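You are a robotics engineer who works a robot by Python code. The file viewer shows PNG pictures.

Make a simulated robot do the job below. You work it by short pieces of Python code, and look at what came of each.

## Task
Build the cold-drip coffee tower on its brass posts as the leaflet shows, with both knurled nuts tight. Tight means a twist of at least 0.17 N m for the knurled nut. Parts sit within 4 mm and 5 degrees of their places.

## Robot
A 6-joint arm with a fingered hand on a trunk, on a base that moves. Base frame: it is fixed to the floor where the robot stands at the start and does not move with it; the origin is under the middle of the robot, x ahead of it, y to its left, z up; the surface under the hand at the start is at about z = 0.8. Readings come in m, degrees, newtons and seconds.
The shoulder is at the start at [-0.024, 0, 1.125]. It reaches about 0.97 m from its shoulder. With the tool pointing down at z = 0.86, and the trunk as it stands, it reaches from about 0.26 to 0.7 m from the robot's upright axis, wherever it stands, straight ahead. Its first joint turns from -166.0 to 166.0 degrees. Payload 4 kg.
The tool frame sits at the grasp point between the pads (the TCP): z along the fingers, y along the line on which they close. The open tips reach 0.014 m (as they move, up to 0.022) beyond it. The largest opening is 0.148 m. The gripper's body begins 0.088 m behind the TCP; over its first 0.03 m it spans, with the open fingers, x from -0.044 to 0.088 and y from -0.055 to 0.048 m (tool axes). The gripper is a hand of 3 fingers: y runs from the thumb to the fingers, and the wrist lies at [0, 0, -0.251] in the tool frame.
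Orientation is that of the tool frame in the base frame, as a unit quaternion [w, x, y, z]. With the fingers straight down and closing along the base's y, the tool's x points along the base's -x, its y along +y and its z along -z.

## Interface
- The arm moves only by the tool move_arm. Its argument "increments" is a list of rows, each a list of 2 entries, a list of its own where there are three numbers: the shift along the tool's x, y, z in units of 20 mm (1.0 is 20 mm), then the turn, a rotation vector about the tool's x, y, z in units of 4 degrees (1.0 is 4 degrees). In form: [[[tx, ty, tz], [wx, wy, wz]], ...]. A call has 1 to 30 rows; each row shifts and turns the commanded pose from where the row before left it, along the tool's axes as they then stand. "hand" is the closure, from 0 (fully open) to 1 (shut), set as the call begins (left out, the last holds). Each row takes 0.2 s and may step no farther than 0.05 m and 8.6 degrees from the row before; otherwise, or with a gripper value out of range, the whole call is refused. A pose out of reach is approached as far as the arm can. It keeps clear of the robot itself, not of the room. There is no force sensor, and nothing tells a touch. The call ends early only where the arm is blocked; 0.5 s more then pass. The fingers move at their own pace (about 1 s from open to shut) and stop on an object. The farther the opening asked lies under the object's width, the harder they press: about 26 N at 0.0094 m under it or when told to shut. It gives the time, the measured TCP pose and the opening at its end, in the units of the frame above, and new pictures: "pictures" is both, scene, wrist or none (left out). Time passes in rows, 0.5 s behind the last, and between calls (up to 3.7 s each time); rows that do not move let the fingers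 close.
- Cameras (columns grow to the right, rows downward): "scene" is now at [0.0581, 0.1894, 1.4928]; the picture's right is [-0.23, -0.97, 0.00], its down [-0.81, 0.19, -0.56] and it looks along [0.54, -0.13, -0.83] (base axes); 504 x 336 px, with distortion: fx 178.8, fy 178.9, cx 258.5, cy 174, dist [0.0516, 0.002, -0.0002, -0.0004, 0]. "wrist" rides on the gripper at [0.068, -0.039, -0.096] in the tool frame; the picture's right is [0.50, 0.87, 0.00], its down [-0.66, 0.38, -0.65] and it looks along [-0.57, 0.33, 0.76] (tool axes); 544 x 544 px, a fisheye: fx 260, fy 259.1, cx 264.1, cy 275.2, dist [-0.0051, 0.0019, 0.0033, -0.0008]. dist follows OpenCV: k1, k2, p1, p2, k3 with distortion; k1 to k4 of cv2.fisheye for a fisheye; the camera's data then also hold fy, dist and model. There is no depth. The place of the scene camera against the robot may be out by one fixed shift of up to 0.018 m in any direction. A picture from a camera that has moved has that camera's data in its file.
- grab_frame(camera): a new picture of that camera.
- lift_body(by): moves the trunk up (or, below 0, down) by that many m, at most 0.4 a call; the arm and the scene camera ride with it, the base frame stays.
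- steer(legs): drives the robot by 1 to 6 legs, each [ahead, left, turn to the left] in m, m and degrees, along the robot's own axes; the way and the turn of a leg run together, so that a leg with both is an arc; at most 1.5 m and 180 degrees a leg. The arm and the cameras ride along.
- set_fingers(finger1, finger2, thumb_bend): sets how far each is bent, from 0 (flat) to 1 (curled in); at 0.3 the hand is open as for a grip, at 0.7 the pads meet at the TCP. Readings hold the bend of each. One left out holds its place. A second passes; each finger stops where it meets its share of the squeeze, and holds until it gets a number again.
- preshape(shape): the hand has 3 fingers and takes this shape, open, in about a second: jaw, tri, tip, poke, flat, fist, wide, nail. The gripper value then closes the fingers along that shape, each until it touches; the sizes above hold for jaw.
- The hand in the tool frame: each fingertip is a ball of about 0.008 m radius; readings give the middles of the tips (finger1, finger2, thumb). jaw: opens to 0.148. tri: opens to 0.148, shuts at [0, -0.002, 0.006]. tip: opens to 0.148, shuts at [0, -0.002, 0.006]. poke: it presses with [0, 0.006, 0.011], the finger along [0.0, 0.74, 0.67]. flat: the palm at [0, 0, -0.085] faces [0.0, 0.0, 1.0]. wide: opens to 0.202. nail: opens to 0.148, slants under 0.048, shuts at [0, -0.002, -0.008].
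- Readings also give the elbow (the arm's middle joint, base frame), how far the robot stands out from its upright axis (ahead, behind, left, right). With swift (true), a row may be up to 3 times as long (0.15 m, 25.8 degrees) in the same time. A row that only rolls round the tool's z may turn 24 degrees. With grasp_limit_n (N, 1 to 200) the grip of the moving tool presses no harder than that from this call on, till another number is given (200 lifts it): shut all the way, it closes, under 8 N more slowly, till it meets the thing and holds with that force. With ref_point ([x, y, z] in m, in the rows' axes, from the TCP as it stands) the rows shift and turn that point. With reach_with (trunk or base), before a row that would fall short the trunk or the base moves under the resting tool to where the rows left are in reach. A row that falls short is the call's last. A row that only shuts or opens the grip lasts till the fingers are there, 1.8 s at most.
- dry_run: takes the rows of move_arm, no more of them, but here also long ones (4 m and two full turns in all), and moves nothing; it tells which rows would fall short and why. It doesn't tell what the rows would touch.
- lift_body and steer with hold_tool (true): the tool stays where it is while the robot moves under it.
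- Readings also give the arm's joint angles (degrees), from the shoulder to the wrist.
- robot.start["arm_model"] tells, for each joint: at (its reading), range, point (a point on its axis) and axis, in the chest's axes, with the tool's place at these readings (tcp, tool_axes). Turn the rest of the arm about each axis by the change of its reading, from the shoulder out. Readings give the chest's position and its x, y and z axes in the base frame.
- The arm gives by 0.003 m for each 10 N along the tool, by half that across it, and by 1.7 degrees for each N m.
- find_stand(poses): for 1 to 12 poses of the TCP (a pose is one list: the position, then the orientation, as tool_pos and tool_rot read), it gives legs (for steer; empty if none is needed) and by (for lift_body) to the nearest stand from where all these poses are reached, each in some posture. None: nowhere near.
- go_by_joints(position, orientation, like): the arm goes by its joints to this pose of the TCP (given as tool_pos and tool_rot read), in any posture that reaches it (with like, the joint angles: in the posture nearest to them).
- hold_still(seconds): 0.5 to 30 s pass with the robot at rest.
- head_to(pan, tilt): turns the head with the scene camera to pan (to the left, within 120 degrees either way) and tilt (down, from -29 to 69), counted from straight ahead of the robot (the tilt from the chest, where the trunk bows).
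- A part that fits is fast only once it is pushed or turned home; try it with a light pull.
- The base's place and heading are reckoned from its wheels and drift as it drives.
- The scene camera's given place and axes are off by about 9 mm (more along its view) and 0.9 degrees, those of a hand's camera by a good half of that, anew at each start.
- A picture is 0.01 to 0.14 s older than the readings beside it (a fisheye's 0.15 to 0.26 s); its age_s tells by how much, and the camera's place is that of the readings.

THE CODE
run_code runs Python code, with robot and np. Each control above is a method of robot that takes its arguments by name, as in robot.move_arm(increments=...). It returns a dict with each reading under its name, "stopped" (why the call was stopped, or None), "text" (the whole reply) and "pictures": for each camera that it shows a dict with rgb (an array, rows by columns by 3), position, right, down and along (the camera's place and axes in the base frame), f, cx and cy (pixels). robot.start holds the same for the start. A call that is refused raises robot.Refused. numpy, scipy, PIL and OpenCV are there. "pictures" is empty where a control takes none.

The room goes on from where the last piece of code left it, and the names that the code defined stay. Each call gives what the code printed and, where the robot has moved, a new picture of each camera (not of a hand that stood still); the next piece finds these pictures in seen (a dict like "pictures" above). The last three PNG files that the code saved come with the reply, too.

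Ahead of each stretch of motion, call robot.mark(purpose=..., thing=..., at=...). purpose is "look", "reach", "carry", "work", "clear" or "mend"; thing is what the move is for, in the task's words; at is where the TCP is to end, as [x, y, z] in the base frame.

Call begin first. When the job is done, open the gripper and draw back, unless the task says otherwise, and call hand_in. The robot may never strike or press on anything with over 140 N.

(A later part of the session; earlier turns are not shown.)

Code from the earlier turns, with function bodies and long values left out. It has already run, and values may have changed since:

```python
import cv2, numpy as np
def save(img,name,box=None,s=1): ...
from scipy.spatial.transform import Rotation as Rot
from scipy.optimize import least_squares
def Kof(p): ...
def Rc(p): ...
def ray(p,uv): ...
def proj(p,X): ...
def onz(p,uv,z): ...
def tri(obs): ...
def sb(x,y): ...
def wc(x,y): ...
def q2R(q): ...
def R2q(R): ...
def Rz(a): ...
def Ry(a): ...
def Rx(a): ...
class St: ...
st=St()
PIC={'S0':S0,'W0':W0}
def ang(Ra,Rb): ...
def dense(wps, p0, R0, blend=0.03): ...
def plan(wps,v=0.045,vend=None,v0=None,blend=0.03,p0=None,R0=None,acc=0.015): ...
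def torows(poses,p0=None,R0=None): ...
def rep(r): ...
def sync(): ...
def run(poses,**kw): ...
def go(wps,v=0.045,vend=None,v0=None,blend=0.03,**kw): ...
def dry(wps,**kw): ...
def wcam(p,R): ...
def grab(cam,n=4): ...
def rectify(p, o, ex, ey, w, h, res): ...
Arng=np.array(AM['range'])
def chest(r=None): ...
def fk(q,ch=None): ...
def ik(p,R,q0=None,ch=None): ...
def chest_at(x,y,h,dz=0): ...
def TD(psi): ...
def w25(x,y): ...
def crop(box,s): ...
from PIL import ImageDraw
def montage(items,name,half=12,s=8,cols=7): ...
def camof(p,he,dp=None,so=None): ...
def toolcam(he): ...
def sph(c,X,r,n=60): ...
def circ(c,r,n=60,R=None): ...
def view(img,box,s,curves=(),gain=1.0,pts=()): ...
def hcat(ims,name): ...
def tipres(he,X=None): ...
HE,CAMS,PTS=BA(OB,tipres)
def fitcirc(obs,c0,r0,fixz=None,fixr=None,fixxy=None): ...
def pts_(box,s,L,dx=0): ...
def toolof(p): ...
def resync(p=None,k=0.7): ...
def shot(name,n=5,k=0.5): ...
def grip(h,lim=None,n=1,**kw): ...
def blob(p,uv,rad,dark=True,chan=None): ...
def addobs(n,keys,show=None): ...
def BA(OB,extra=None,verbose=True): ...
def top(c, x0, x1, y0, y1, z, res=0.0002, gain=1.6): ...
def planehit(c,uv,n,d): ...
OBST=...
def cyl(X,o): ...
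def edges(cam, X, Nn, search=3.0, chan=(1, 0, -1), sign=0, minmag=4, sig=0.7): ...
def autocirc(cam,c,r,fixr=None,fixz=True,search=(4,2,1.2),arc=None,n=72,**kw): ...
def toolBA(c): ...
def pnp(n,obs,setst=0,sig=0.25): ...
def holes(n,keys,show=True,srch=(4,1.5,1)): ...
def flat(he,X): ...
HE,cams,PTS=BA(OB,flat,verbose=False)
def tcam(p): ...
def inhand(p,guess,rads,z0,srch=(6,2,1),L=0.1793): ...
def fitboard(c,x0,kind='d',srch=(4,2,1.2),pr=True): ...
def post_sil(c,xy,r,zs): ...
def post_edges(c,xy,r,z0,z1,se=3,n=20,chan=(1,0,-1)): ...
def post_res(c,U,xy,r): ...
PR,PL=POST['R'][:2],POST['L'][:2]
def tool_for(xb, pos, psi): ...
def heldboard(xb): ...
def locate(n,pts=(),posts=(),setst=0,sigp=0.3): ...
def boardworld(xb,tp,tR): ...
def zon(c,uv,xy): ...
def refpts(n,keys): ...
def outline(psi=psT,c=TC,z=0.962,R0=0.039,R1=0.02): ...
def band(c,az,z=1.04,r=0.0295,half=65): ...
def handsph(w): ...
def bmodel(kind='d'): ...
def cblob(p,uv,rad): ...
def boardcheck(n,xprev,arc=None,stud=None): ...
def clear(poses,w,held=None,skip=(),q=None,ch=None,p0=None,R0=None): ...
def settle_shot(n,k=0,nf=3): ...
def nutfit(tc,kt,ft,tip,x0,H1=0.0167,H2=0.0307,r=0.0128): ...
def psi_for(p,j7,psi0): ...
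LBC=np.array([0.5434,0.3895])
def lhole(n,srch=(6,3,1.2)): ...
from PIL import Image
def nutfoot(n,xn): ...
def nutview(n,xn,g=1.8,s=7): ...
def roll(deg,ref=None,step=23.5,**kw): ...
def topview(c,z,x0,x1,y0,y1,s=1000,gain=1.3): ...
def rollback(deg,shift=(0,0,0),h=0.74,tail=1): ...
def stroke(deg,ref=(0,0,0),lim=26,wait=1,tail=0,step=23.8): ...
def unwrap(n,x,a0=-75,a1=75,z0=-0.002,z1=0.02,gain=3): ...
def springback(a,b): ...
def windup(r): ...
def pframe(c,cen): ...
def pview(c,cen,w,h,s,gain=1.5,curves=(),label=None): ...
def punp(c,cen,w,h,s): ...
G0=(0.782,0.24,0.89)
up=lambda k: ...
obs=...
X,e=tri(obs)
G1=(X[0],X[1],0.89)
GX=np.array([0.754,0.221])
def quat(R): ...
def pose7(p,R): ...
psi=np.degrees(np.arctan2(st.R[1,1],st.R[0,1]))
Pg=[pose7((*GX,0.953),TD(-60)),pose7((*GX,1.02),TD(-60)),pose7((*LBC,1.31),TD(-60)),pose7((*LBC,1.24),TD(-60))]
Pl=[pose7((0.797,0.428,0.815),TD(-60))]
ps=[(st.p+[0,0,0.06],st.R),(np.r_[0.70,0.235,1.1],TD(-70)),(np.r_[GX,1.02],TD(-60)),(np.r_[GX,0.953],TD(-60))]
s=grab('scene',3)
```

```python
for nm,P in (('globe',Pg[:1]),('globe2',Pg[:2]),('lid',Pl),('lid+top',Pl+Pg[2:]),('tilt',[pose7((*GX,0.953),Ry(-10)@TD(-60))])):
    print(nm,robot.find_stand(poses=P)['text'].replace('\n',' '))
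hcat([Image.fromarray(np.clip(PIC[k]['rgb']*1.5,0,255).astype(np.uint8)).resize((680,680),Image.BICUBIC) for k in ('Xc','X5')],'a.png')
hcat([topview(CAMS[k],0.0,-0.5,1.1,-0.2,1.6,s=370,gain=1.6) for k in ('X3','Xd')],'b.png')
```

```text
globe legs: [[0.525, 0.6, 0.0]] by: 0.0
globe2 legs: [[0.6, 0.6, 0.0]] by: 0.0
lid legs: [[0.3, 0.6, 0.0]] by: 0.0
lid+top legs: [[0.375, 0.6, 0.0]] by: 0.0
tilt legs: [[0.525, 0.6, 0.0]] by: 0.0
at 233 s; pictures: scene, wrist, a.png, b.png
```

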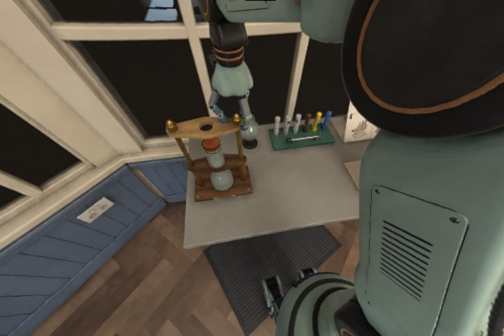

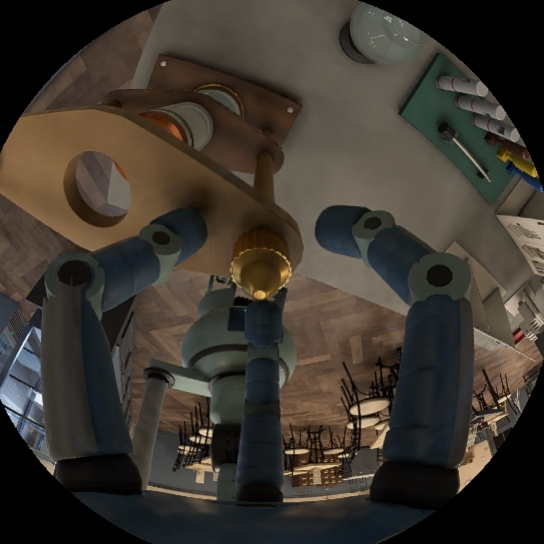

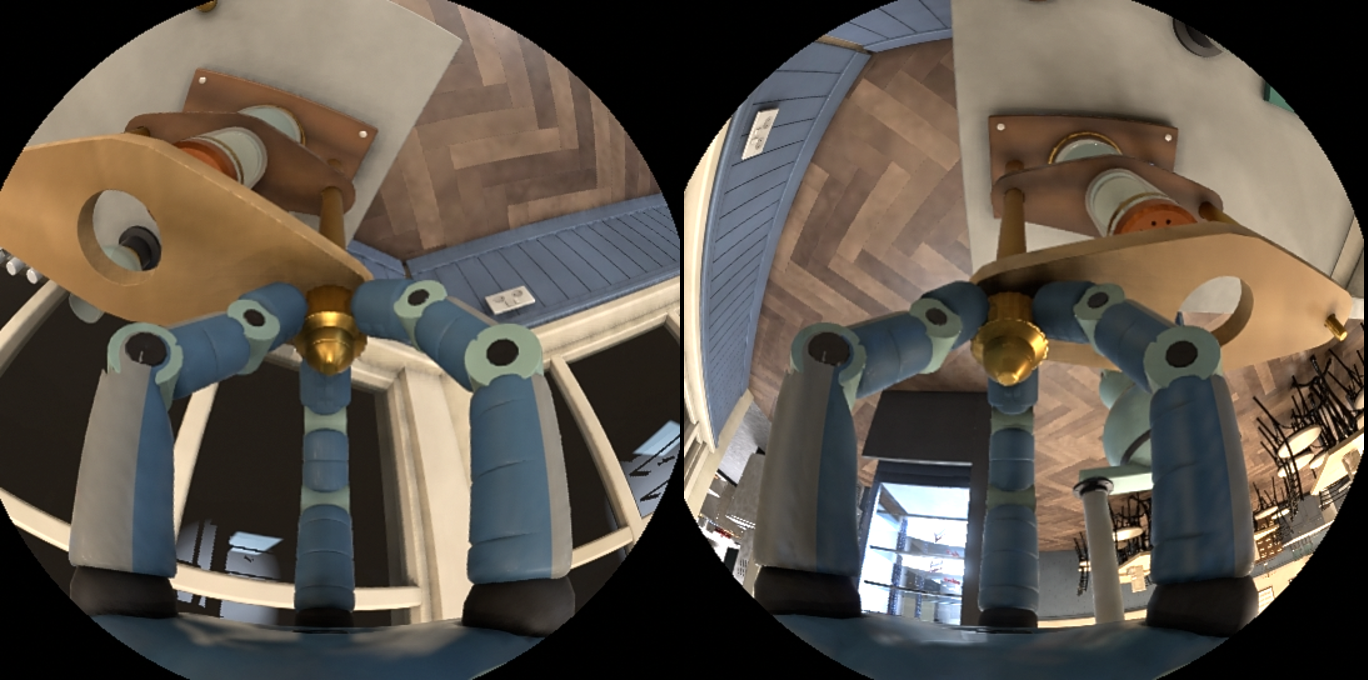

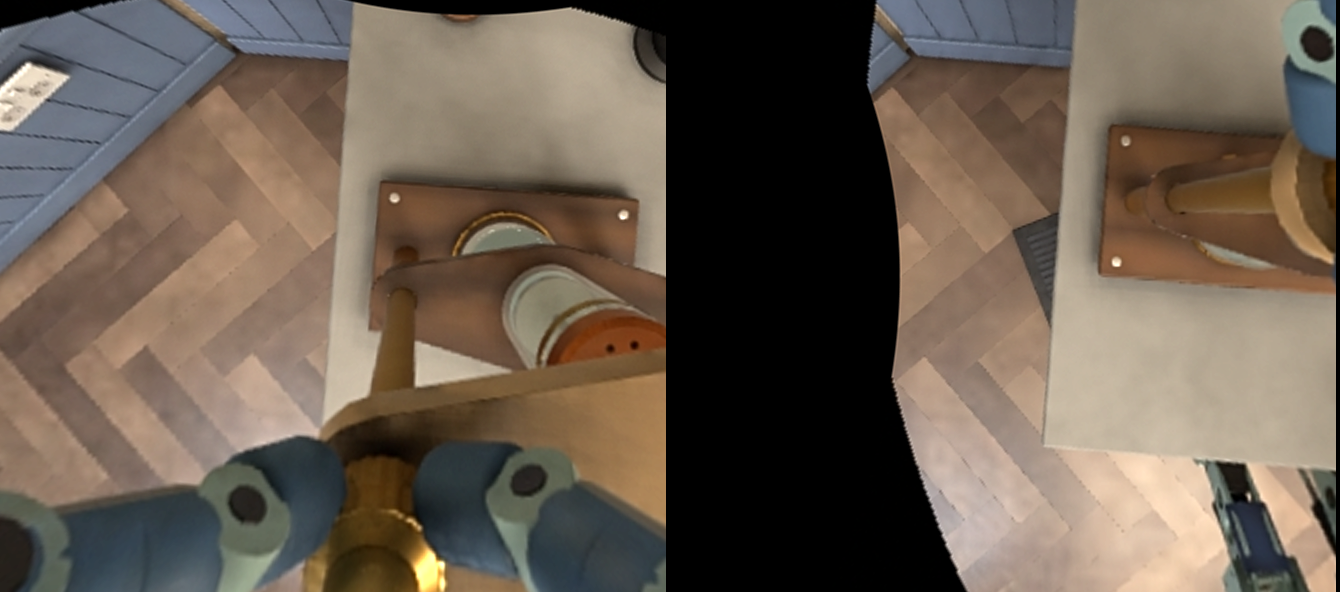

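```python
B0=np.array([0.0469,0.1624])
def grid(zs=(0.4,0.6,0.8,1.0,1.2,1.4)):
    return [np.array([[B0[0]-0.03,B0[1]+y,z] for y in np.arange(-0.4,0.41,0.05)]) for z in zs]
hcat([pview(CAMS[k],(B0[0]-0.03,B0[1],0.75),1.1,1.5,560,label=k,curves=grid(),gain=1.7) for k in ('Yl','Xi')],'a.png')
hcat([pview(CAMS[k],(B0[0]-0.03,B0[1],0.75),1.1,1.5,560,label=k,curves=grid(),gain=1.7) for k in ('Y7','X4')],'b.png')
```

```text
at 233 s; pictures: a.png, b.png
```

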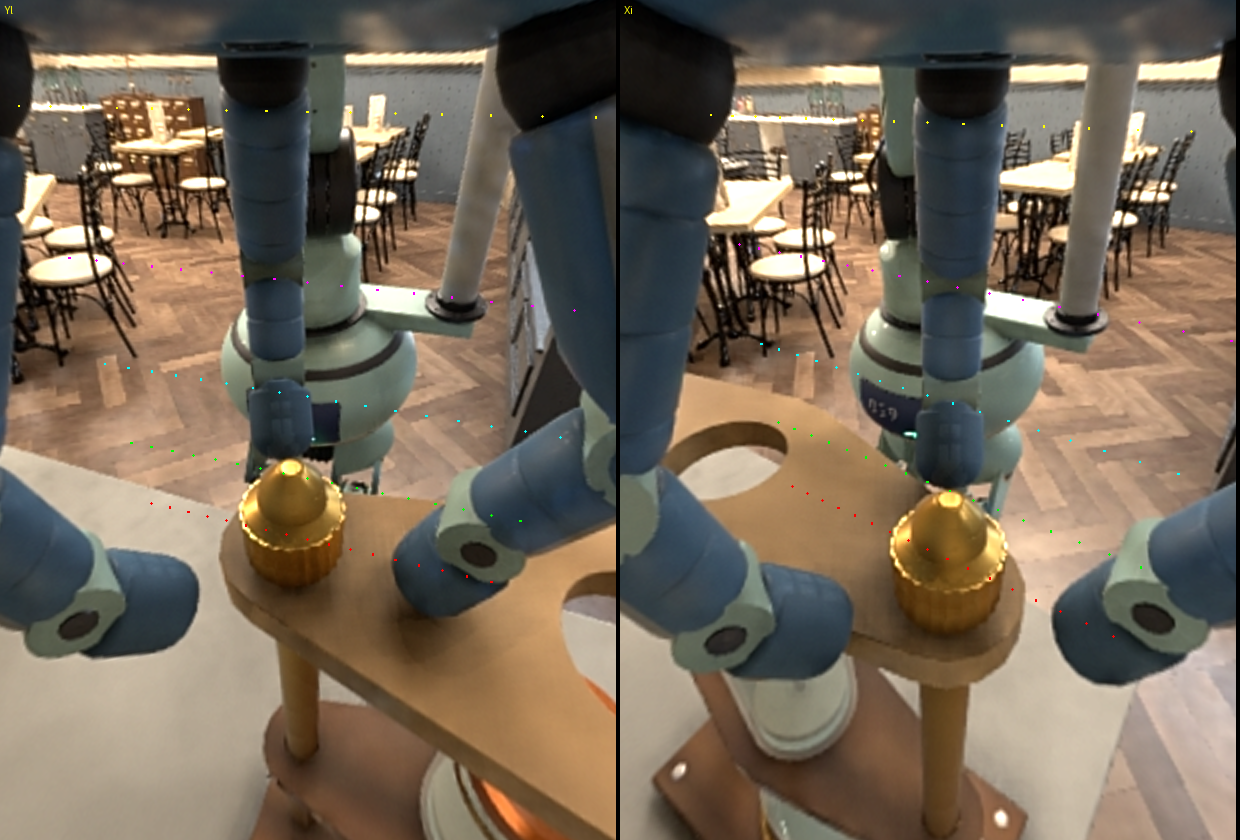

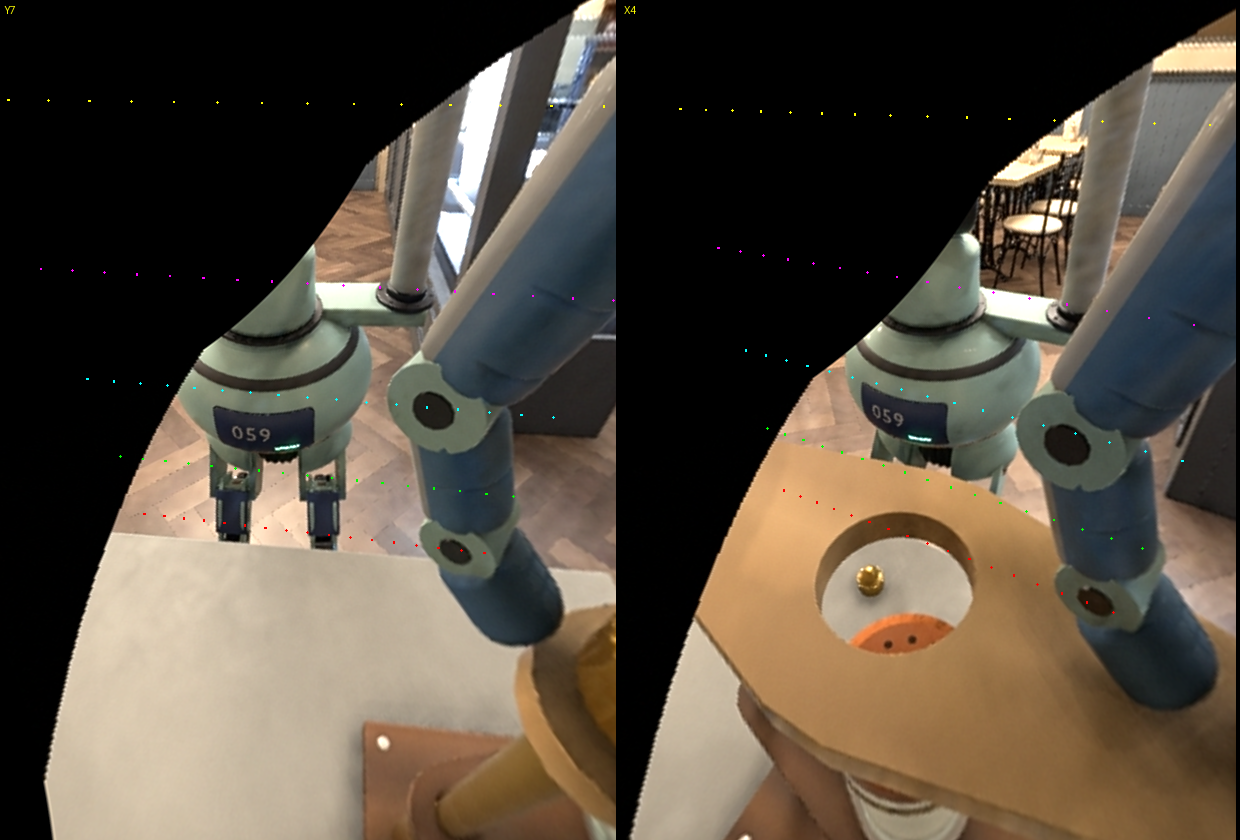

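```python
c=CAMS['X4']; u=punp(c,(B0[0]-0.03,B0[1],0.75),1.1,1.5,560)
print('cab',onz(c,u(1168-620,497),0), onz(CAMS['X3'],np.array([[160,313],[238,311]]),0))
c=CAMS['Y7']; u=punp(c,(B0[0]-0.03,B0[1],0.75),1.1,1.5,560); print(onz(c,u(598,437),0),onz(c,u(515,430),0))
c=CAMS['Yl']; u=punp(c,(B0[0]-0.03,B0[1],0.75),1.1,1.5,560); print(onz(c,u(508,447),0))
LID=np.array([0.797,0.428])
for (x,y,h) in ((0.57,0.79,0),(0.57,0.79,-30),(0.60,0.785,0),(0.55,0.79,-60)):
    ch=chest_at(x,y,h); print(x,y,h)
    for nm,p in (('hold',(0.53,0.36,1.23)),('globe',(*GX,0.953)),('lift',(*GX,1.03)),('mid',(0.67,0.29,1.30)),('top',(*LBC,1.31)),('seat',(*LBC,1.24)),('lid',(*LID,0.815)),('lidup',(0.72,0.42,1.3))):
        q,e=ik(np.array(p),TD(-98),[60+h,30,0,60,0,80,0],ch); print('  ',nm,q.round(),round(e,1))
print(Arng)
```

```text
cab [-0.8217  0.7609  0.    ] [[-0.7941  1.439   0.    ]
 [-0.7888  0.8045  0.    ]]
[-0.8946  1.3105  0.    ] [-0.8936  0.9647  0.    ]
[-0.9384  0.7742  0.    ]
0.57 0.79 0
   hold [98.  8.  0. 91.  8. 82. -1.] 0.0
   globe [71. 43.  0. 77.  9. 58. 23.] 0.0
   lift [72. 39.  0. 72.  8. 67. 23.] 0.0
   mid [ 82.  22.   0.  57.   8. 100.  17.] 0.0
   top [98.  4.  0. 83.  8. 95.  0.] 0.0
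   seat [97.  3.  0. 95.  8. 83.  0.] 0.0
   lid [ 54.  39.   0. 116.  17.  22.  28.] 0.0
   lidup [72.  2.  0. 83.  7. 93. 26.] 0.0
0.57 0.79 -30
   hold [68.  6.  0. 89.  7. 83. -1.] 0.0
   globe [41. 42.  0. 73.  6. 59. 24.] 0.0
   lift [42. 37.  0. 69.  5. 68. 24.] 0.0
   mid [ 52.  21.   0.  54.   6. 101.  18.] 0.0
   top [68.  2.  0. 80.  7. 95.  1.] 0.0
   seat [67.  1.  0. 93.  7. 83.  0.] 0.0
   lid [ 26.  37.   0. 114.   9.  22.  34.] 0.0
   lidup [41.  0.  0. 81.  5. 93. 27.] 0.0
0.6 0.785 0
   hold [102.   8.   0.  92.   8.  82.  -5.] 0.0
   globe [73. 42.  0. 81.  9. 56. 20.] 0.0
   lift [74. 37.  0. 77.  8. 65. 20.] 0.0
   mid [85. 20.  0. 61.  8. 99. 14.] 0.0
   top [102.   4.   0.  83.   7.  95.  -4.] 0.0
   seat [101.   3.   0.  96.   8.  83.  -4.] 0.0
   lid [ 57.  37.   0. 120.  20.  19.  22.] 0.0
   lidup [76. -1.  0. 86.  7. 93. 22.] 0.0
0.55 0.79 -60
   hold [35.  4.  0. 87.  4. 83.  3.] 0.0
   globe [10. 42.  0. 70.  2. 61. 27.] 0.0
   lift [10. 38.  0. 65.  1. 70. 27.] 0.0
   mid [ 18.  21.   0.  49.   2. 103.  21.] 0.0
   top [34.  0.  0. 78.  4. 95.  5.] 0.0
   seat [33. -1.  0. 91.  4. 83.  5.] 0.0
   lid [ -4.  37.   0. 112.  -1.  24.  43.] 0.0
   lidup [ 6.  1.  0. 78.  1. 94. 32.] 0.0
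[[-164.  164.]
 [ -84.  118.]
 [   0.    0.]
 [   2.  147.]
 [-164.  164.]
 [-115.  115.]
 [-172.  172.]]
at 233 s; pictures: none, as the robot has not moved
```

```python
robot.mark(purpose='clear',thing='right knurled nut',at=[0.53,0.345,1.24])
r=go([(st.p+[0,0,0.05],st.R),((0.53,0.345,1.24),st.R)],v=0.035,vend=0.015,v0=0.015,blend=0.015)
robot.mark(purpose='reach',thing='glass globe',at=[0.53,0.345,1.24])
r=robot.steer(legs=[[0.0,0.478,0.0],[0.16,0.177,0.0]],hold_tool=True)
print(r['text']); rep(r)
```

```text
t=234.2 pos [0.5295 0.3462 1.2412] err mm [-0.5  1.2  1.2] rot err [ 0.21 -0.25 -0.22] w 0.0548 J [-22.5, 18.0, 0.0, 63.9, -2.8, 90.8, 120.8] stopped None
time_s: 249.4
tool_pos: [0.5264, 0.3434, 1.2428]
tool_rot: [0.0, 0.997, -0.078, 0.0]
gripper_width: 0.0548
shape: jaw
bend: [0.55, 0.55, 0.55]
fingertips: [[0.0299, 0.0172, 0.0063], [-0.0301, 0.0179, 0.0059], [0.0, -0.0346, 0.0061]]
joint angles: [58.1, 30.8, 0.0, 47.5, 6.6, 97.6, 41.0]
elbow: [0.339, 0.629, 1.4087]
trunk travel left (down, up): [-0.275, 0.042]
robot x, y, heading: [0.2126, 0.821, -0.6]
stands out: [0.42, 0.278, 0.348, 0.525]
chest position: [0.1565, 0.8205, 1.1294]
chest axes: [[0.9911, -0.0146, -0.132], [0.0147, 0.9999, 0.0001], [0.1319, -0.0021, 0.9913]]
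head pan, tilt: [-13.5, 56.0]
t=249.4 pos [0.5264 0.3434 1.2428] err mm [-3.6 -1.6  2.8] rot err [ 0.    0.   -0.45] w 0.0548 J [58.1, 30.8, 0.0, 47.5, 6.6, 97.6, 41.0] stopped None
at 249 s; pictures: scene, wrist
```

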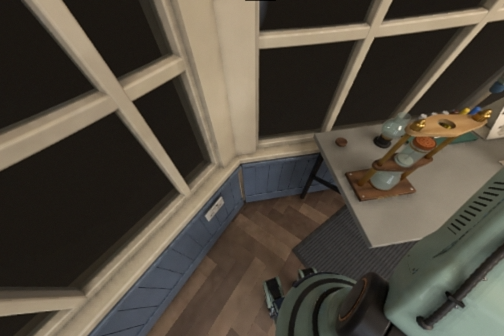

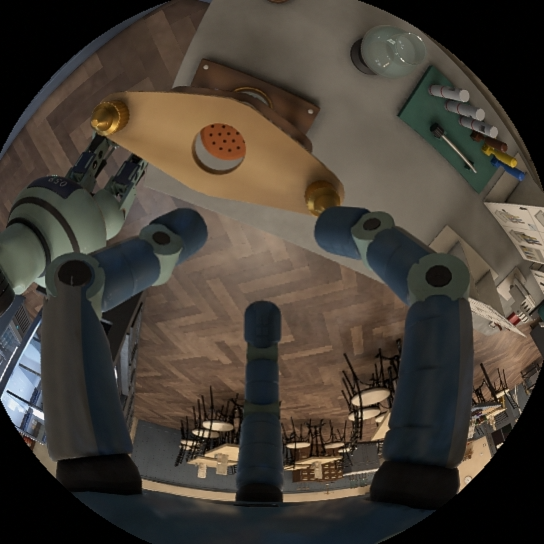

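```python
p=settle_shot('Z0',nf=4); c=CAMS['Z0']
PTS['tipL']=np.r_[PL,1.131+0.0307]; PTS['tipR']=np.r_[PR,1.131+0.0307]
cur=[proj(c,circ(np.r_[LBC,1.131],0.02085)),proj(c,np.array([PTS[k] for k in ('sBR','sBL','tipL','tipR')])),proj(c,circ(np.r_[PR,1.131+0.0167],0.0128,24)),proj(c,circ(np.r_[PL,1.131+0.0167],0.0128,24)),proj(c,circ(np.r_[GX,0.963],0.026,24))]
view(p['rgb'],(80,10,440,230),3.5,curves=cur,gain=1.4).save('a.png')
s=grab('scene',3); PIC['S5']=s
print(onz(s,np.array([[301,198],[372,247]]),0.0), onz(s,np.array([[315,133],[372,247]]),0.7995))
view(s['rgb'],(230,90,500,300),4,gain=1.5).save('b.png')
```

```text
cam-tool err [-6.3 -0.8  1.6] [-0.02 -0.21 -0.19]
[[0.8926 0.4452 0.    ]
 [0.3711 0.0767 0.    ]] [[0.9107 0.5245 0.7995]
 [0.3178 0.5753 0.7995]]
at 249 s; pictures: a.png, b.png
```

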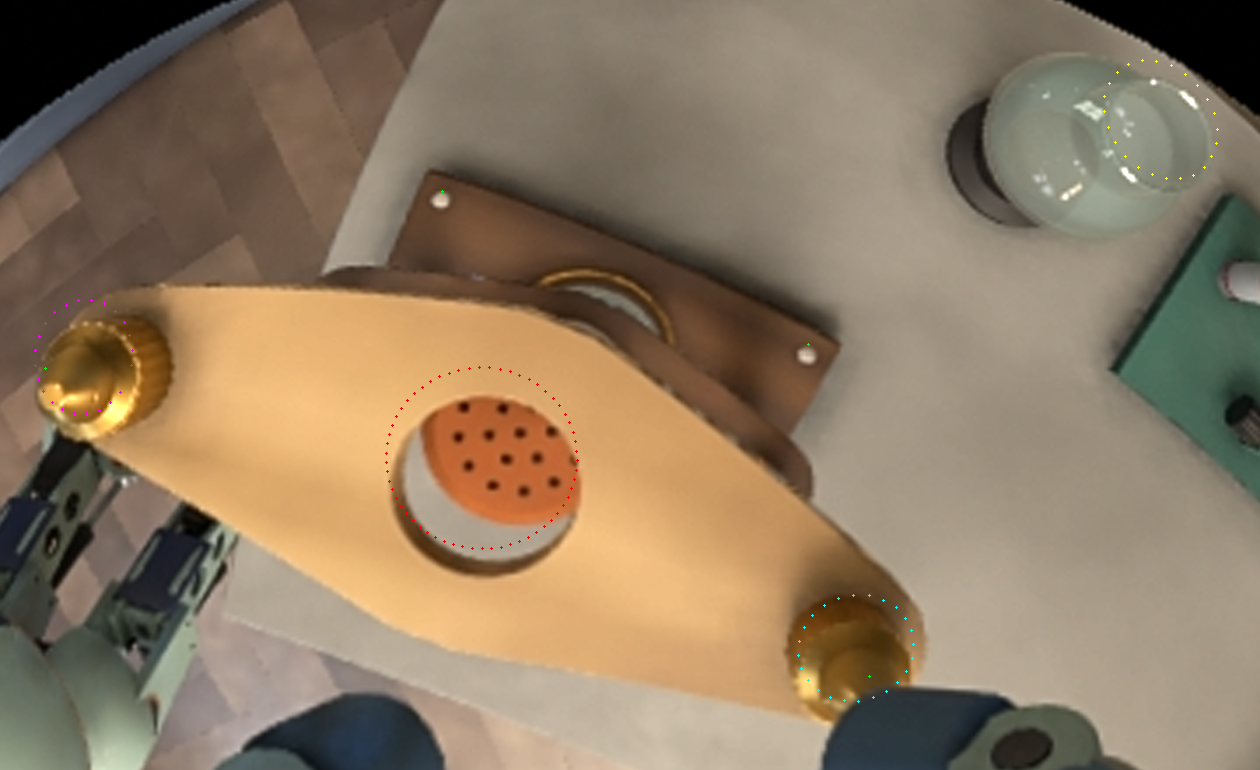

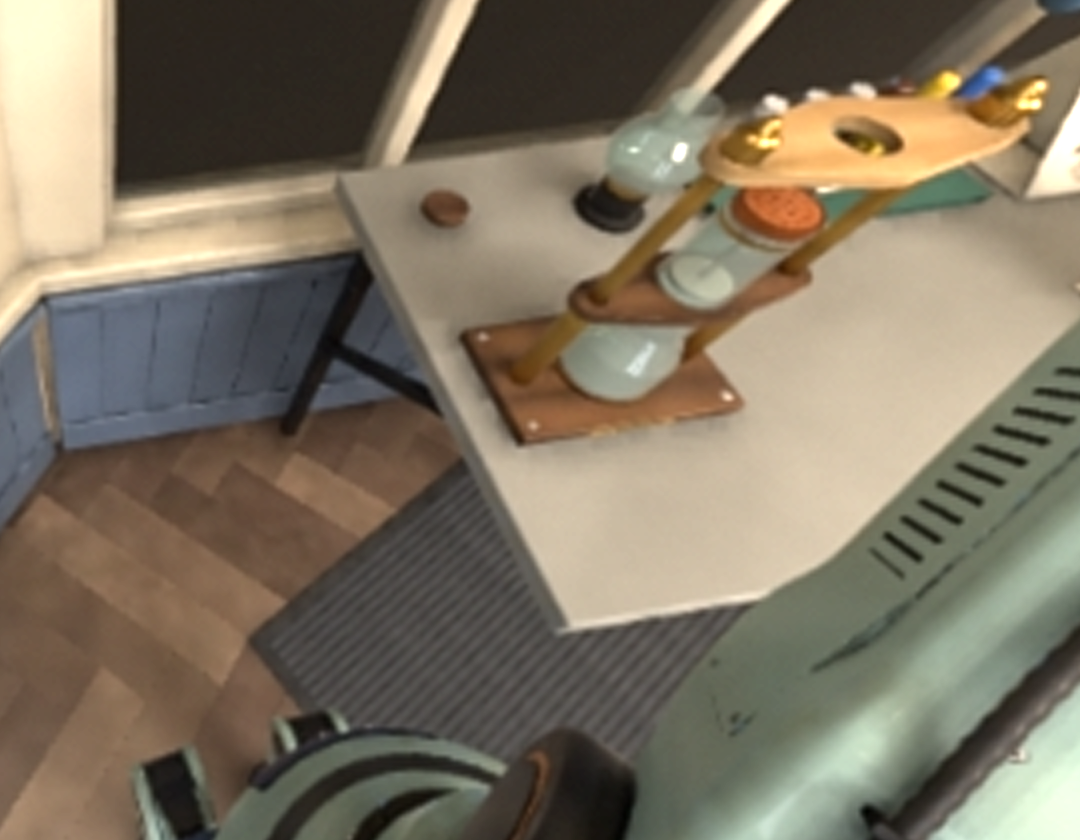

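```python
robot.mark(purpose='reach',thing='glass globe',at=[0.53,0.345,1.24])
r=robot.steer(legs=[[0.35,-0.022,0.0]],hold_tool=True)
print(r['text']); rep(r)
r=robot.head_to(pan=-85,tilt=42); rep(r)
p=settle_shot('Z1',nf=4); c=CAMS['Z1']
cur=[proj(c,circ(np.r_[LBC,1.131],0.02085)),proj(c,np.array([PTS[k] for k in ('sBR','sBL','tipL','tipR')])),proj(c,circ(np.r_[PR,1.131+0.0167],0.0128,24)),proj(c,circ(np.r_[PL,1.131+0.0167],0.0128,24)),proj(c,circ(np.r_[GX,0.963],0.026,24))]
view(p['rgb'],(80,10,440,230),3.5,curves=cur,gain=1.4).save('a.png')
```

```text
time_s: 256.9
tool_pos: [0.5218, 0.3443, 1.2419]
tool_rot: [0.0, 0.997, -0.073, 0.001]
gripper_width: 0.0548
shape: jaw
bend: [0.55, 0.55, 0.55]
fingertips: [[0.0299, 0.0172, 0.0063], [-0.0301, 0.0179, 0.0059], [0.0, -0.0346, 0.0061]]
joint angles: [96.8, 10.3, 0.0, 85.8, 7.7, 84.9, 0.4]
elbow: [0.5684, 0.6888, 1.4853]
trunk travel left (down, up): [-0.275, 0.042]
robot x, y, heading: [0.5578, 0.7933, -0.8]
stands out: [0.26, 0.278, 0.348, 0.5]
chest position: [0.5008, 0.7923, 1.1297]
chest axes: [[0.9912, -0.009, -0.1319], [0.009, 1.0, 0.0], [0.1319, -0.0012, 0.9913]]
head pan, tilt: [-13.5, 56.0]
t=256.9 pos [0.5218 0.3443 1.2419] err mm [-8.2 -0.7  1.9] rot err [-0.01 -0.11  0.12] w 0.0548 J [96.8, 10.3, 0.0, 85.8, 7.7, 84.9, 0.4] stopped None
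t=258.8 pos [0.5223 0.3442 1.241 ] err mm [-7.7 -0.8  1. ] rot err [-0.01 -0.11  0.12] w 0.0548 J [96.8, 10.3, 0.0, 85.8, 7.7, 84.9, 0.4] stopped None
cam-tool err [-8.  -2.5  2. ] [ 0.07 -0.14  0.17]
at 259 s; pictures: scene, wrist, a.png
```

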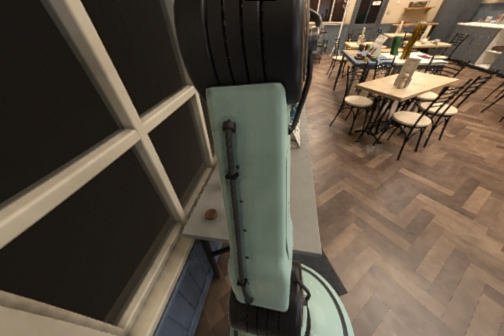

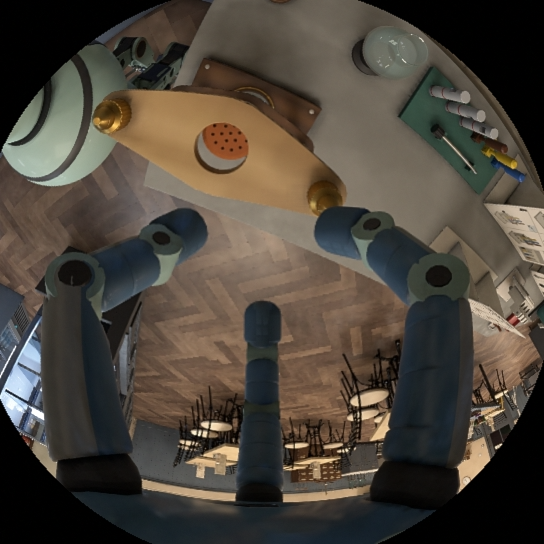

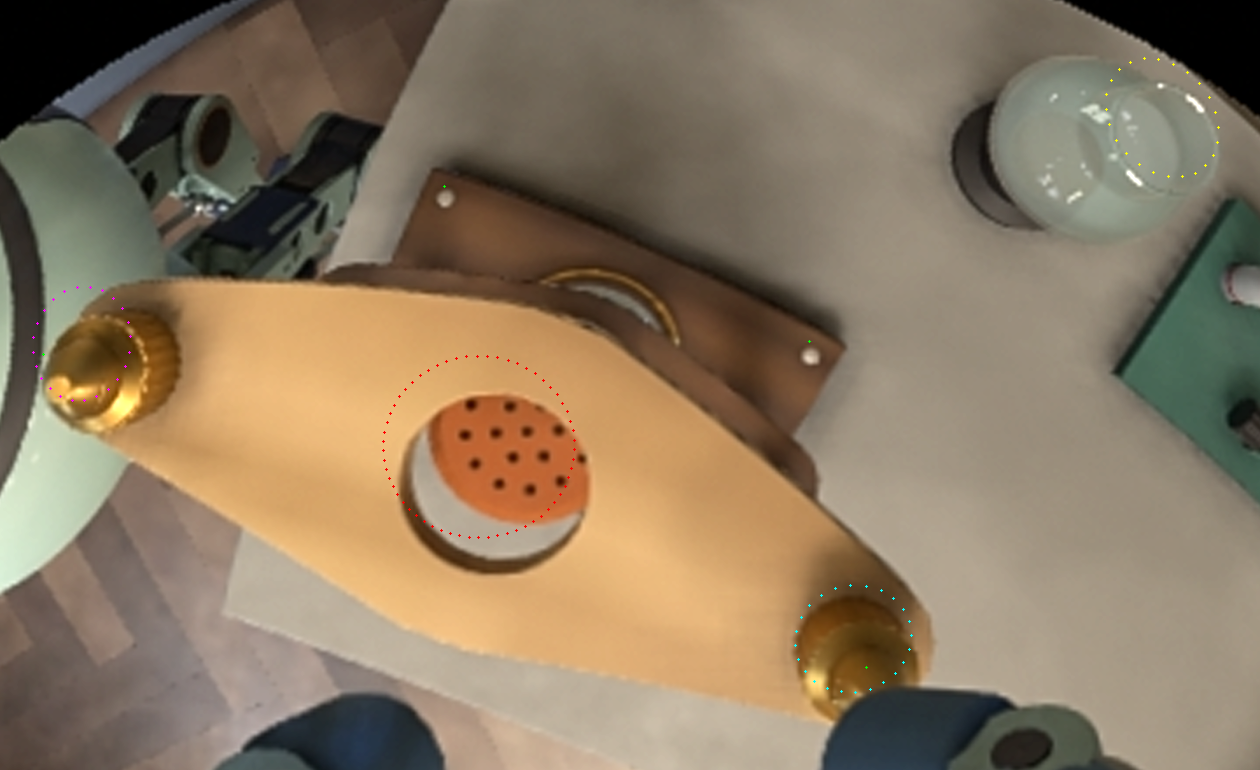

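```python
sync()
p=PIC['Z1']; cc=crop((80,10,440,230),3.5)
uBL=blob(p,cc(445,198),2.3,dark=False,chan=(0,0,1)); uBR=blob(p,cc(810,356),2.3,dark=False,chan=(0,0,1))
c=CAMS['Z1']; h0=onz(c,np.array(cc(495,484)),1.131)
o=autocirc(c,h0,0.02085,chan=(1,0,-0.7),sign=0,search=(3,2,1.2),fixr=0.02085); print(o[:3]); Uh=o[3]
uL=np.array(cc(58,388))
def circres(c,U,cen,r):
    X=onz(c,U,cen[2]).reshape(-1,3); d=X-cen; n=d/np.linalg.norm(d,axis=1)[:,None]
    a=proj(c,cen+r*n).reshape(-1,2); t=proj(c,cen+r*n+1e-4*np.cross([0,0,1],n)).reshape(-1,2)-a; t/=np.linalg.norm(t,axis=1)[:,None]
    e=U-a; return e[:,0]*t[:,1]-e[:,1]*t[:,0]
def f(x):
    c=camof(p,HE,np.r_[0,0,0,x[4:6],0],so=x[:4])
    return np.r_[(proj(c,PTS['sBL'])-uBL)/.25,(proj(c,PTS['sBR'])-uBR)/.25,(proj(c,PTS['tipL'])-uL)/1.0,circres(c,Uh,np.r_[LBC,1.131],0.02085)/.3/np.sqrt(len(Uh)/10),x[4:6]/0.002,x[2]/0.002]
s=least_squares(f,np.zeros(6),x_scale=1e-3,loss='soft_l1'); so=s.x[:4]; print((so[:3]*1e3).round(1),np.degrees(s.x[3:]).round(2),s.fun[:6].round(1),s.cost)
cW=camof(p,HE,np.r_[0,0,0,s.x[4:6],0],so=so)
def tonew(X):
    X=np.array(X,float); two=X.shape[-1]==2
    Y=np.r_[X,0] if two else X
    Y=Rot.from_rotvec([0,0,-so[3]]).apply(Y-so[:3]); return Y[:2] if two else Y
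for k,v in (('LBC',np.r_[LBC,1.131]),('GX',np.r_[GX,0.963]),('LID',np.r_[LID,0.81])): print(k,v,tonew(v))
view(p['rgb'],(80,10,440,230),3.5,curves=[proj(cW,circ(np.r_[LBC,1.131],0.02085)),proj(cW,np.array([PTS[k] for k in ('sBR','sBL','tipL','tipR')])),proj(cW,circ(np.r_[PR,1.131+0.0167],0.0128,24)),proj(cW,circ(np.r_[PL,1.131+0.0167],0.0128,24)),proj(cW,circ(np.r_[GX,0.963],0.026,24))],gain=1.4).save('a.png')
```

```text
(array([0.5359, 0.3837, 1.131 ]), 0.0209, 0.22)
[ 9.5  4.2 -0.6] [ 0.32 -0.41  0.04] [ 1.7  0.6 -0.3 -0.1  0.5  0.8] 6.842826544685445
LBC [0.5434 0.3895 1.131 ] [0.536  0.3823 1.1316]
GX [0.754 0.221 0.963] [0.7457 0.2126 0.9636]
LID [0.797 0.428 0.81 ] [0.7898 0.4193 0.8106]
at 259 s; pictures: a.png
```

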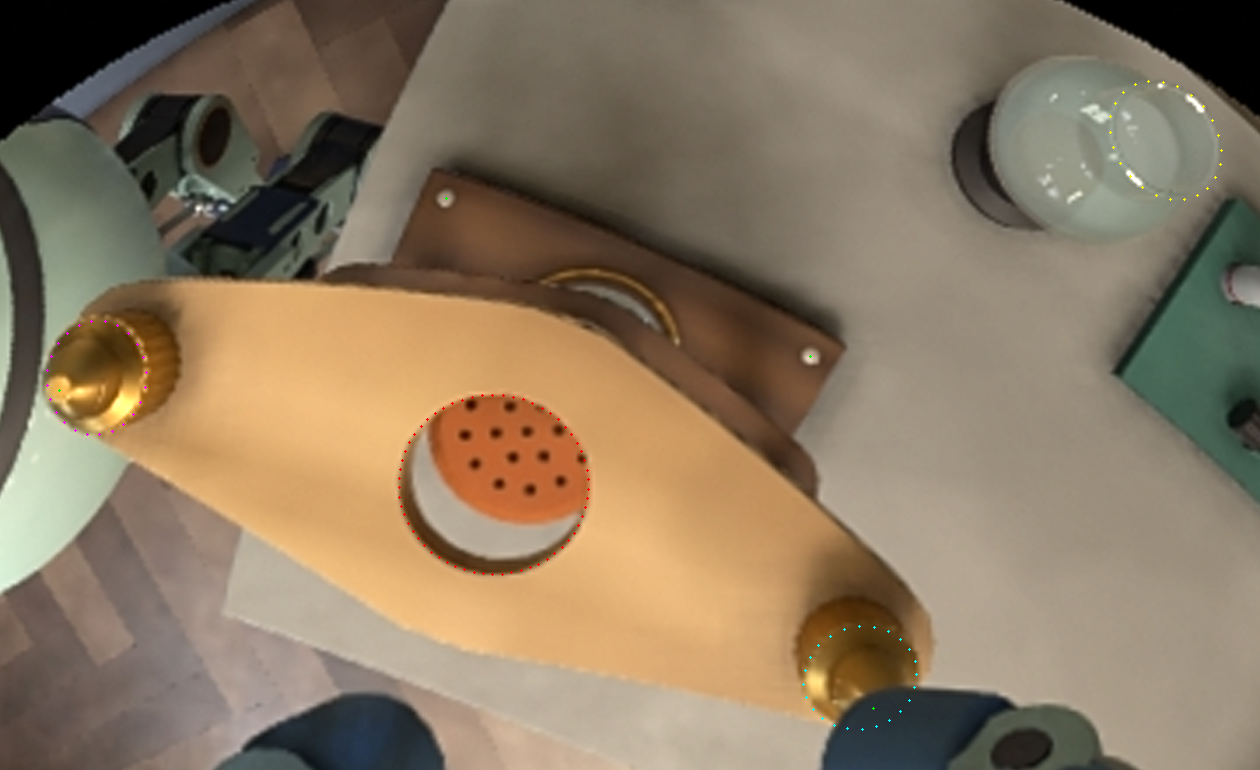

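```python
OLD=dict(PTS=dict(PTS),PR=PR.copy(),PL=PL.copy(),LBC=np.array(LBC).copy(),GX=GX.copy(),LID=LID.copy(),OBST=dict(OBST))
def tn(X):
    Y=tonew(X)
    if len(Y)==3: Y[2]=X[2]
    return Y
PTS={k:tn(v) for k,v in PTS.items()}; PR,PL,LBC,GX,LID=[tn(v) for v in (PR,PL,OLD['LBC'],GX,LID)]
OBST={k:(tn(v[0]),)+tuple(v[1:]) for k,v in OBST.items()}
OBST['globe']=(GX.copy(),0.8,0.93,0.049); OBST['neck']=(GX.copy(),0.93,0.963,0.026)
for i,y in enumerate(np.arange(-0.2,0.125,0.04)): OBST['tray%d'%i]=(tn(np.array([0.77,y])),0.8,0.93,0.02)
for i,y in enumerate(np.arange(0.0,0.7,0.05)): OBST['wall%d'%i]=(np.array([1.01+0.07*(y-0.4),y]),0.0,2.0,0.1)
L0=(*OLD['LID'],0.812)
hcat([pview(CAMS[k],L0,0.09,0.09,3500,label=k,curves=[circ((*OLD['LID'],0.815),0.026)]) for k in ('Xi','Xg','Y5','X0')],'a.png')
hcat([pview(CAMS[k],L0,0.09,0.09,3500,label=k,curves=[circ((*OLD['LID'],0.815),0.026)]) for k in ('Wq','Wr','W8','Wa')],'b.png')
view(PIC['S5']['rgb'],(325,130,357,155),25,gain=1.5).save('c.png')
wps=[((0.62,0.29,1.235),st.R),((*(GX-[0.015,-0.01]),1.12),st.R),((*GX,1.06),st.R),((*GX,1.015),st.R)]
ps=plan(wps,v=0.045,vend=0.01,v0=0.015,blend=0.03); clear(ps,0.08)
```

```text
11 rows; clear {'neck': (0.042, 10, 23)} ik 0.0 qend [71. 41.  0. 70.  8. 66. 24.] J7 3.0 24.0 J6min 66.0
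at 259 s; pictures: a.png, b.png, c.png
```

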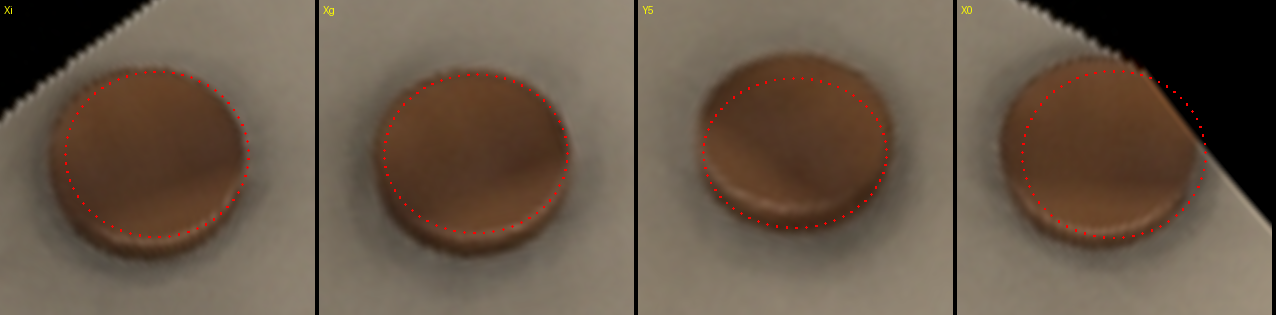

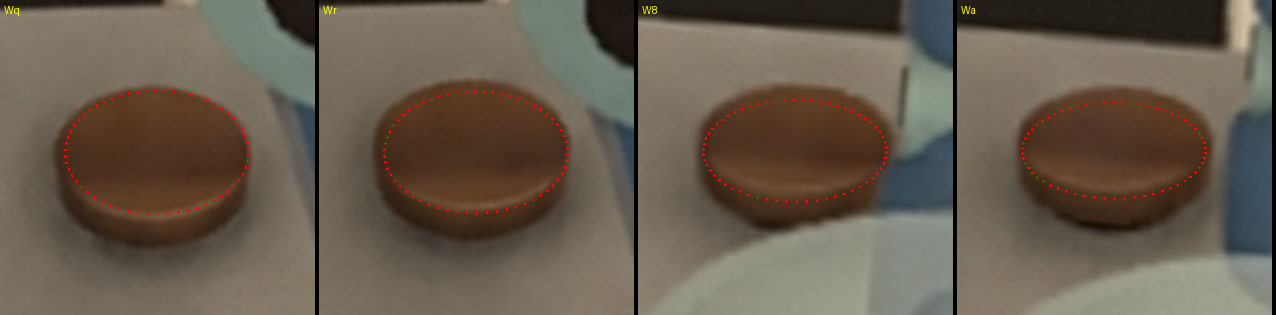

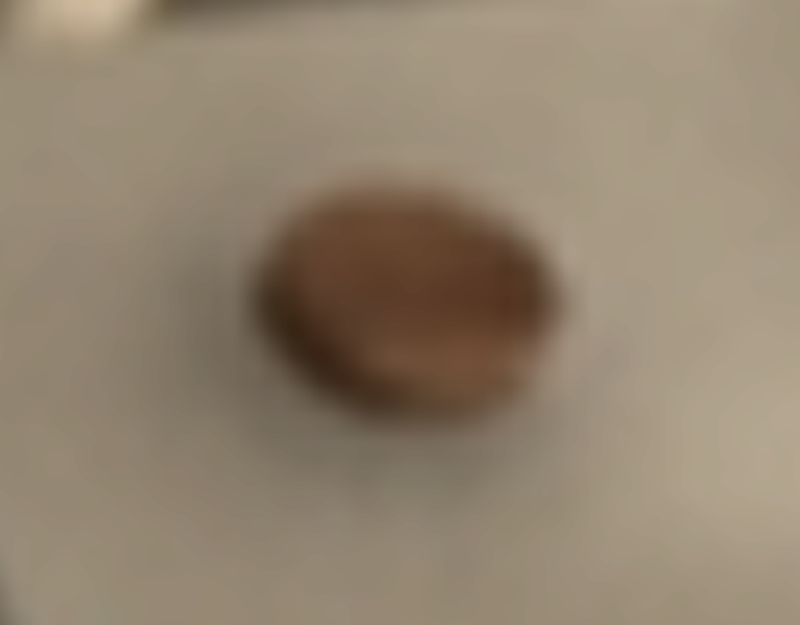

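```python
robot.mark(purpose='reach',thing='glass globe',at=[GX[0],GX[1],1.015])
r=run(ps+[ps[-1]],hand=0.47)
p=settle_shot('Z2',nf=5); c=CAMS['Z2']; print(toolBA(c)[0])
view(p['rgb'],(170,130,360,330),5,curves=[proj(c,circ(np.r_[GX,0.963],0.026)),proj(c,circ(np.r_[GX,0.935],0.026))],gain=1.4).save('a.png')
```

```text
t=261.4 pos [0.746  0.2123 1.0152] err mm [ 0.3 -0.3  0.2] rot err [ 0.11 -0.01  0.  ] w 0.0781 J [71.1, 41.4, 0.0, 69.5, 7.9, 66.9, 23.9] stopped None
cam-tool err [-1.3 -1.7 -0.8] [ 0.09 -0.07 -0.18]
[0.7444 0.2109 1.0142]
at 261 s; pictures: scene, wrist, a.png
```

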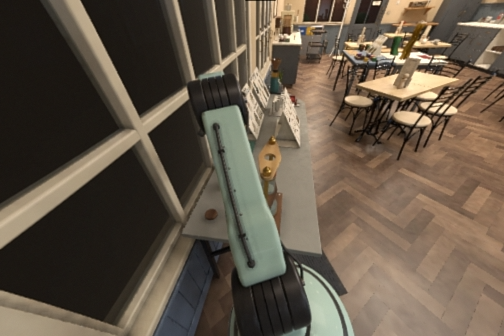

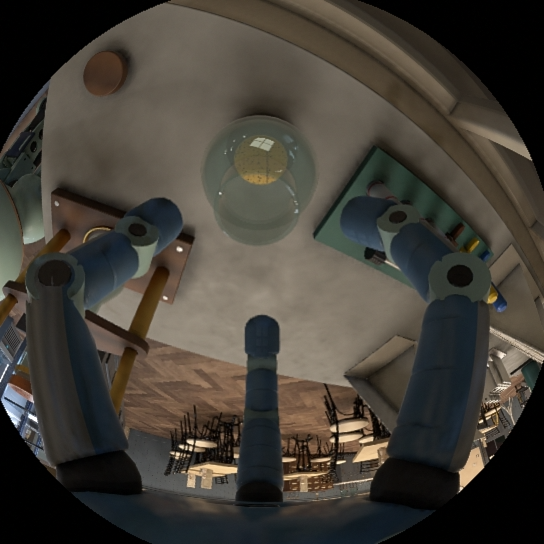

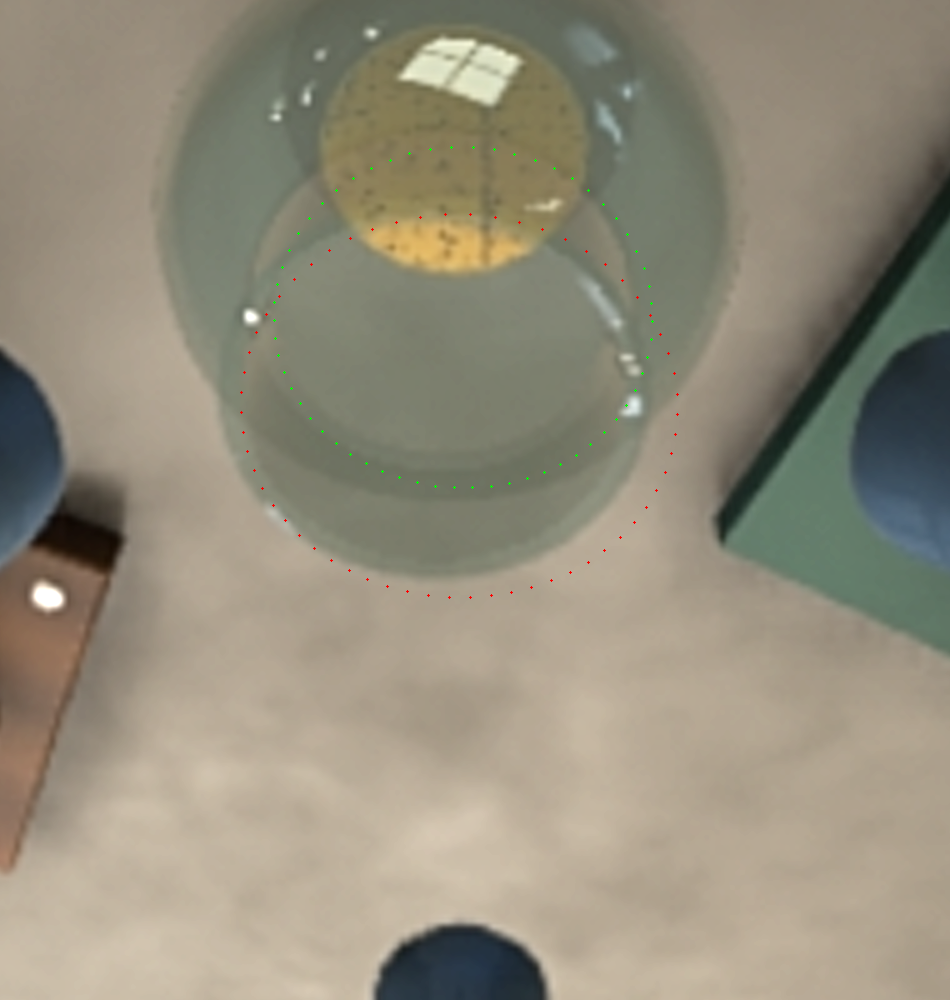

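```python
c=CAMS['Z2']; cc=crop((170,130,360,330),5)
h0=onz(c,np.array(cc(435,385)),0.963)
azc=np.degrees(np.arctan2(*(c['position'][:2]-h0[:2])[::-1])); print(azc)
rim=autocirc(c,h0,0.0255,chan=(1,-0.3,0),sign=1,search=(4,2,1.2),arc=(azc+95,azc+265),n=50,minmag=2); print('rim',rim[:3])
b0=onz(c,np.array(cc(455,150)),0.852)
br=autocirc(c,b0,0.025,chan=(1,0,-1),sign=-1,search=(3,2,1.2),minmag=2); print('brass',br[:3])
def ballpts(c,cen,r,n=72):
    d=cen-c['position']; D=np.linalg.norm(d); d/=D; a=np.cross(d,[0,0,1.]); a/=np.linalg.norm(a); b=np.cross(a,d); t=np.linspace(0,2*np.pi,n,endpoint=False)
    N=np.cos(t)[:,None]*a+np.sin(t)[:,None]*b; return cen-d*r*r/D+N*r*np.sqrt(1-(r/D)**2),N
def ballres(c,U,cen,r):
    d=cen-c['position']; D=np.linalg.norm(d); return (np.arccos(ray(c,U)@(d/D))-np.arcsin(r/D))*260
cen=np.r_[h0[:2],0.893]
X,N=ballpts(c,cen,0.049); Ub,m=edges(c,X,N,4,chan=(1,-0.8,0),sign=1,minmag=1)
s=least_squares(lambda x:ballres(c,Ub,np.r_[x[:2],0.893],x[2]),np.r_[cen[:2],0.049],loss='cauchy',f_scale=.5,x_scale=1e-3); print('ball',s.x)
view(p['rgb'],(180,100,340,260),6,curves=[rim[3],br[3],Ub,proj(c,circ(rim[0],rim[1]))],gain=1.5).save('a.png')
# second view
c1=camof(PIC['Z1'],HE,np.r_[0,0,0,np.radians([-0.41,0.04]),0]); CAMS['Z1']=c1
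u1=np.array(crop((80,10,440,230),3.5)(1167,140))
print(tri([(c1,u1),(c,proj(c,rim[0]))]))
```

```text
15.99132605248554
rim (array([0.7472, 0.2164, 0.963 ]), 0.0257, 0.27)
brass (array([0.7463, 0.2164, 0.852 ]), 0.0256, 0.18)
ball [0.7481 0.2177 0.0491]
(array([0.7463, 0.2146, 0.9632]), [array([-0.9, -1. ]), array([2.3, 2.3])])
at 261 s; pictures: a.png
```

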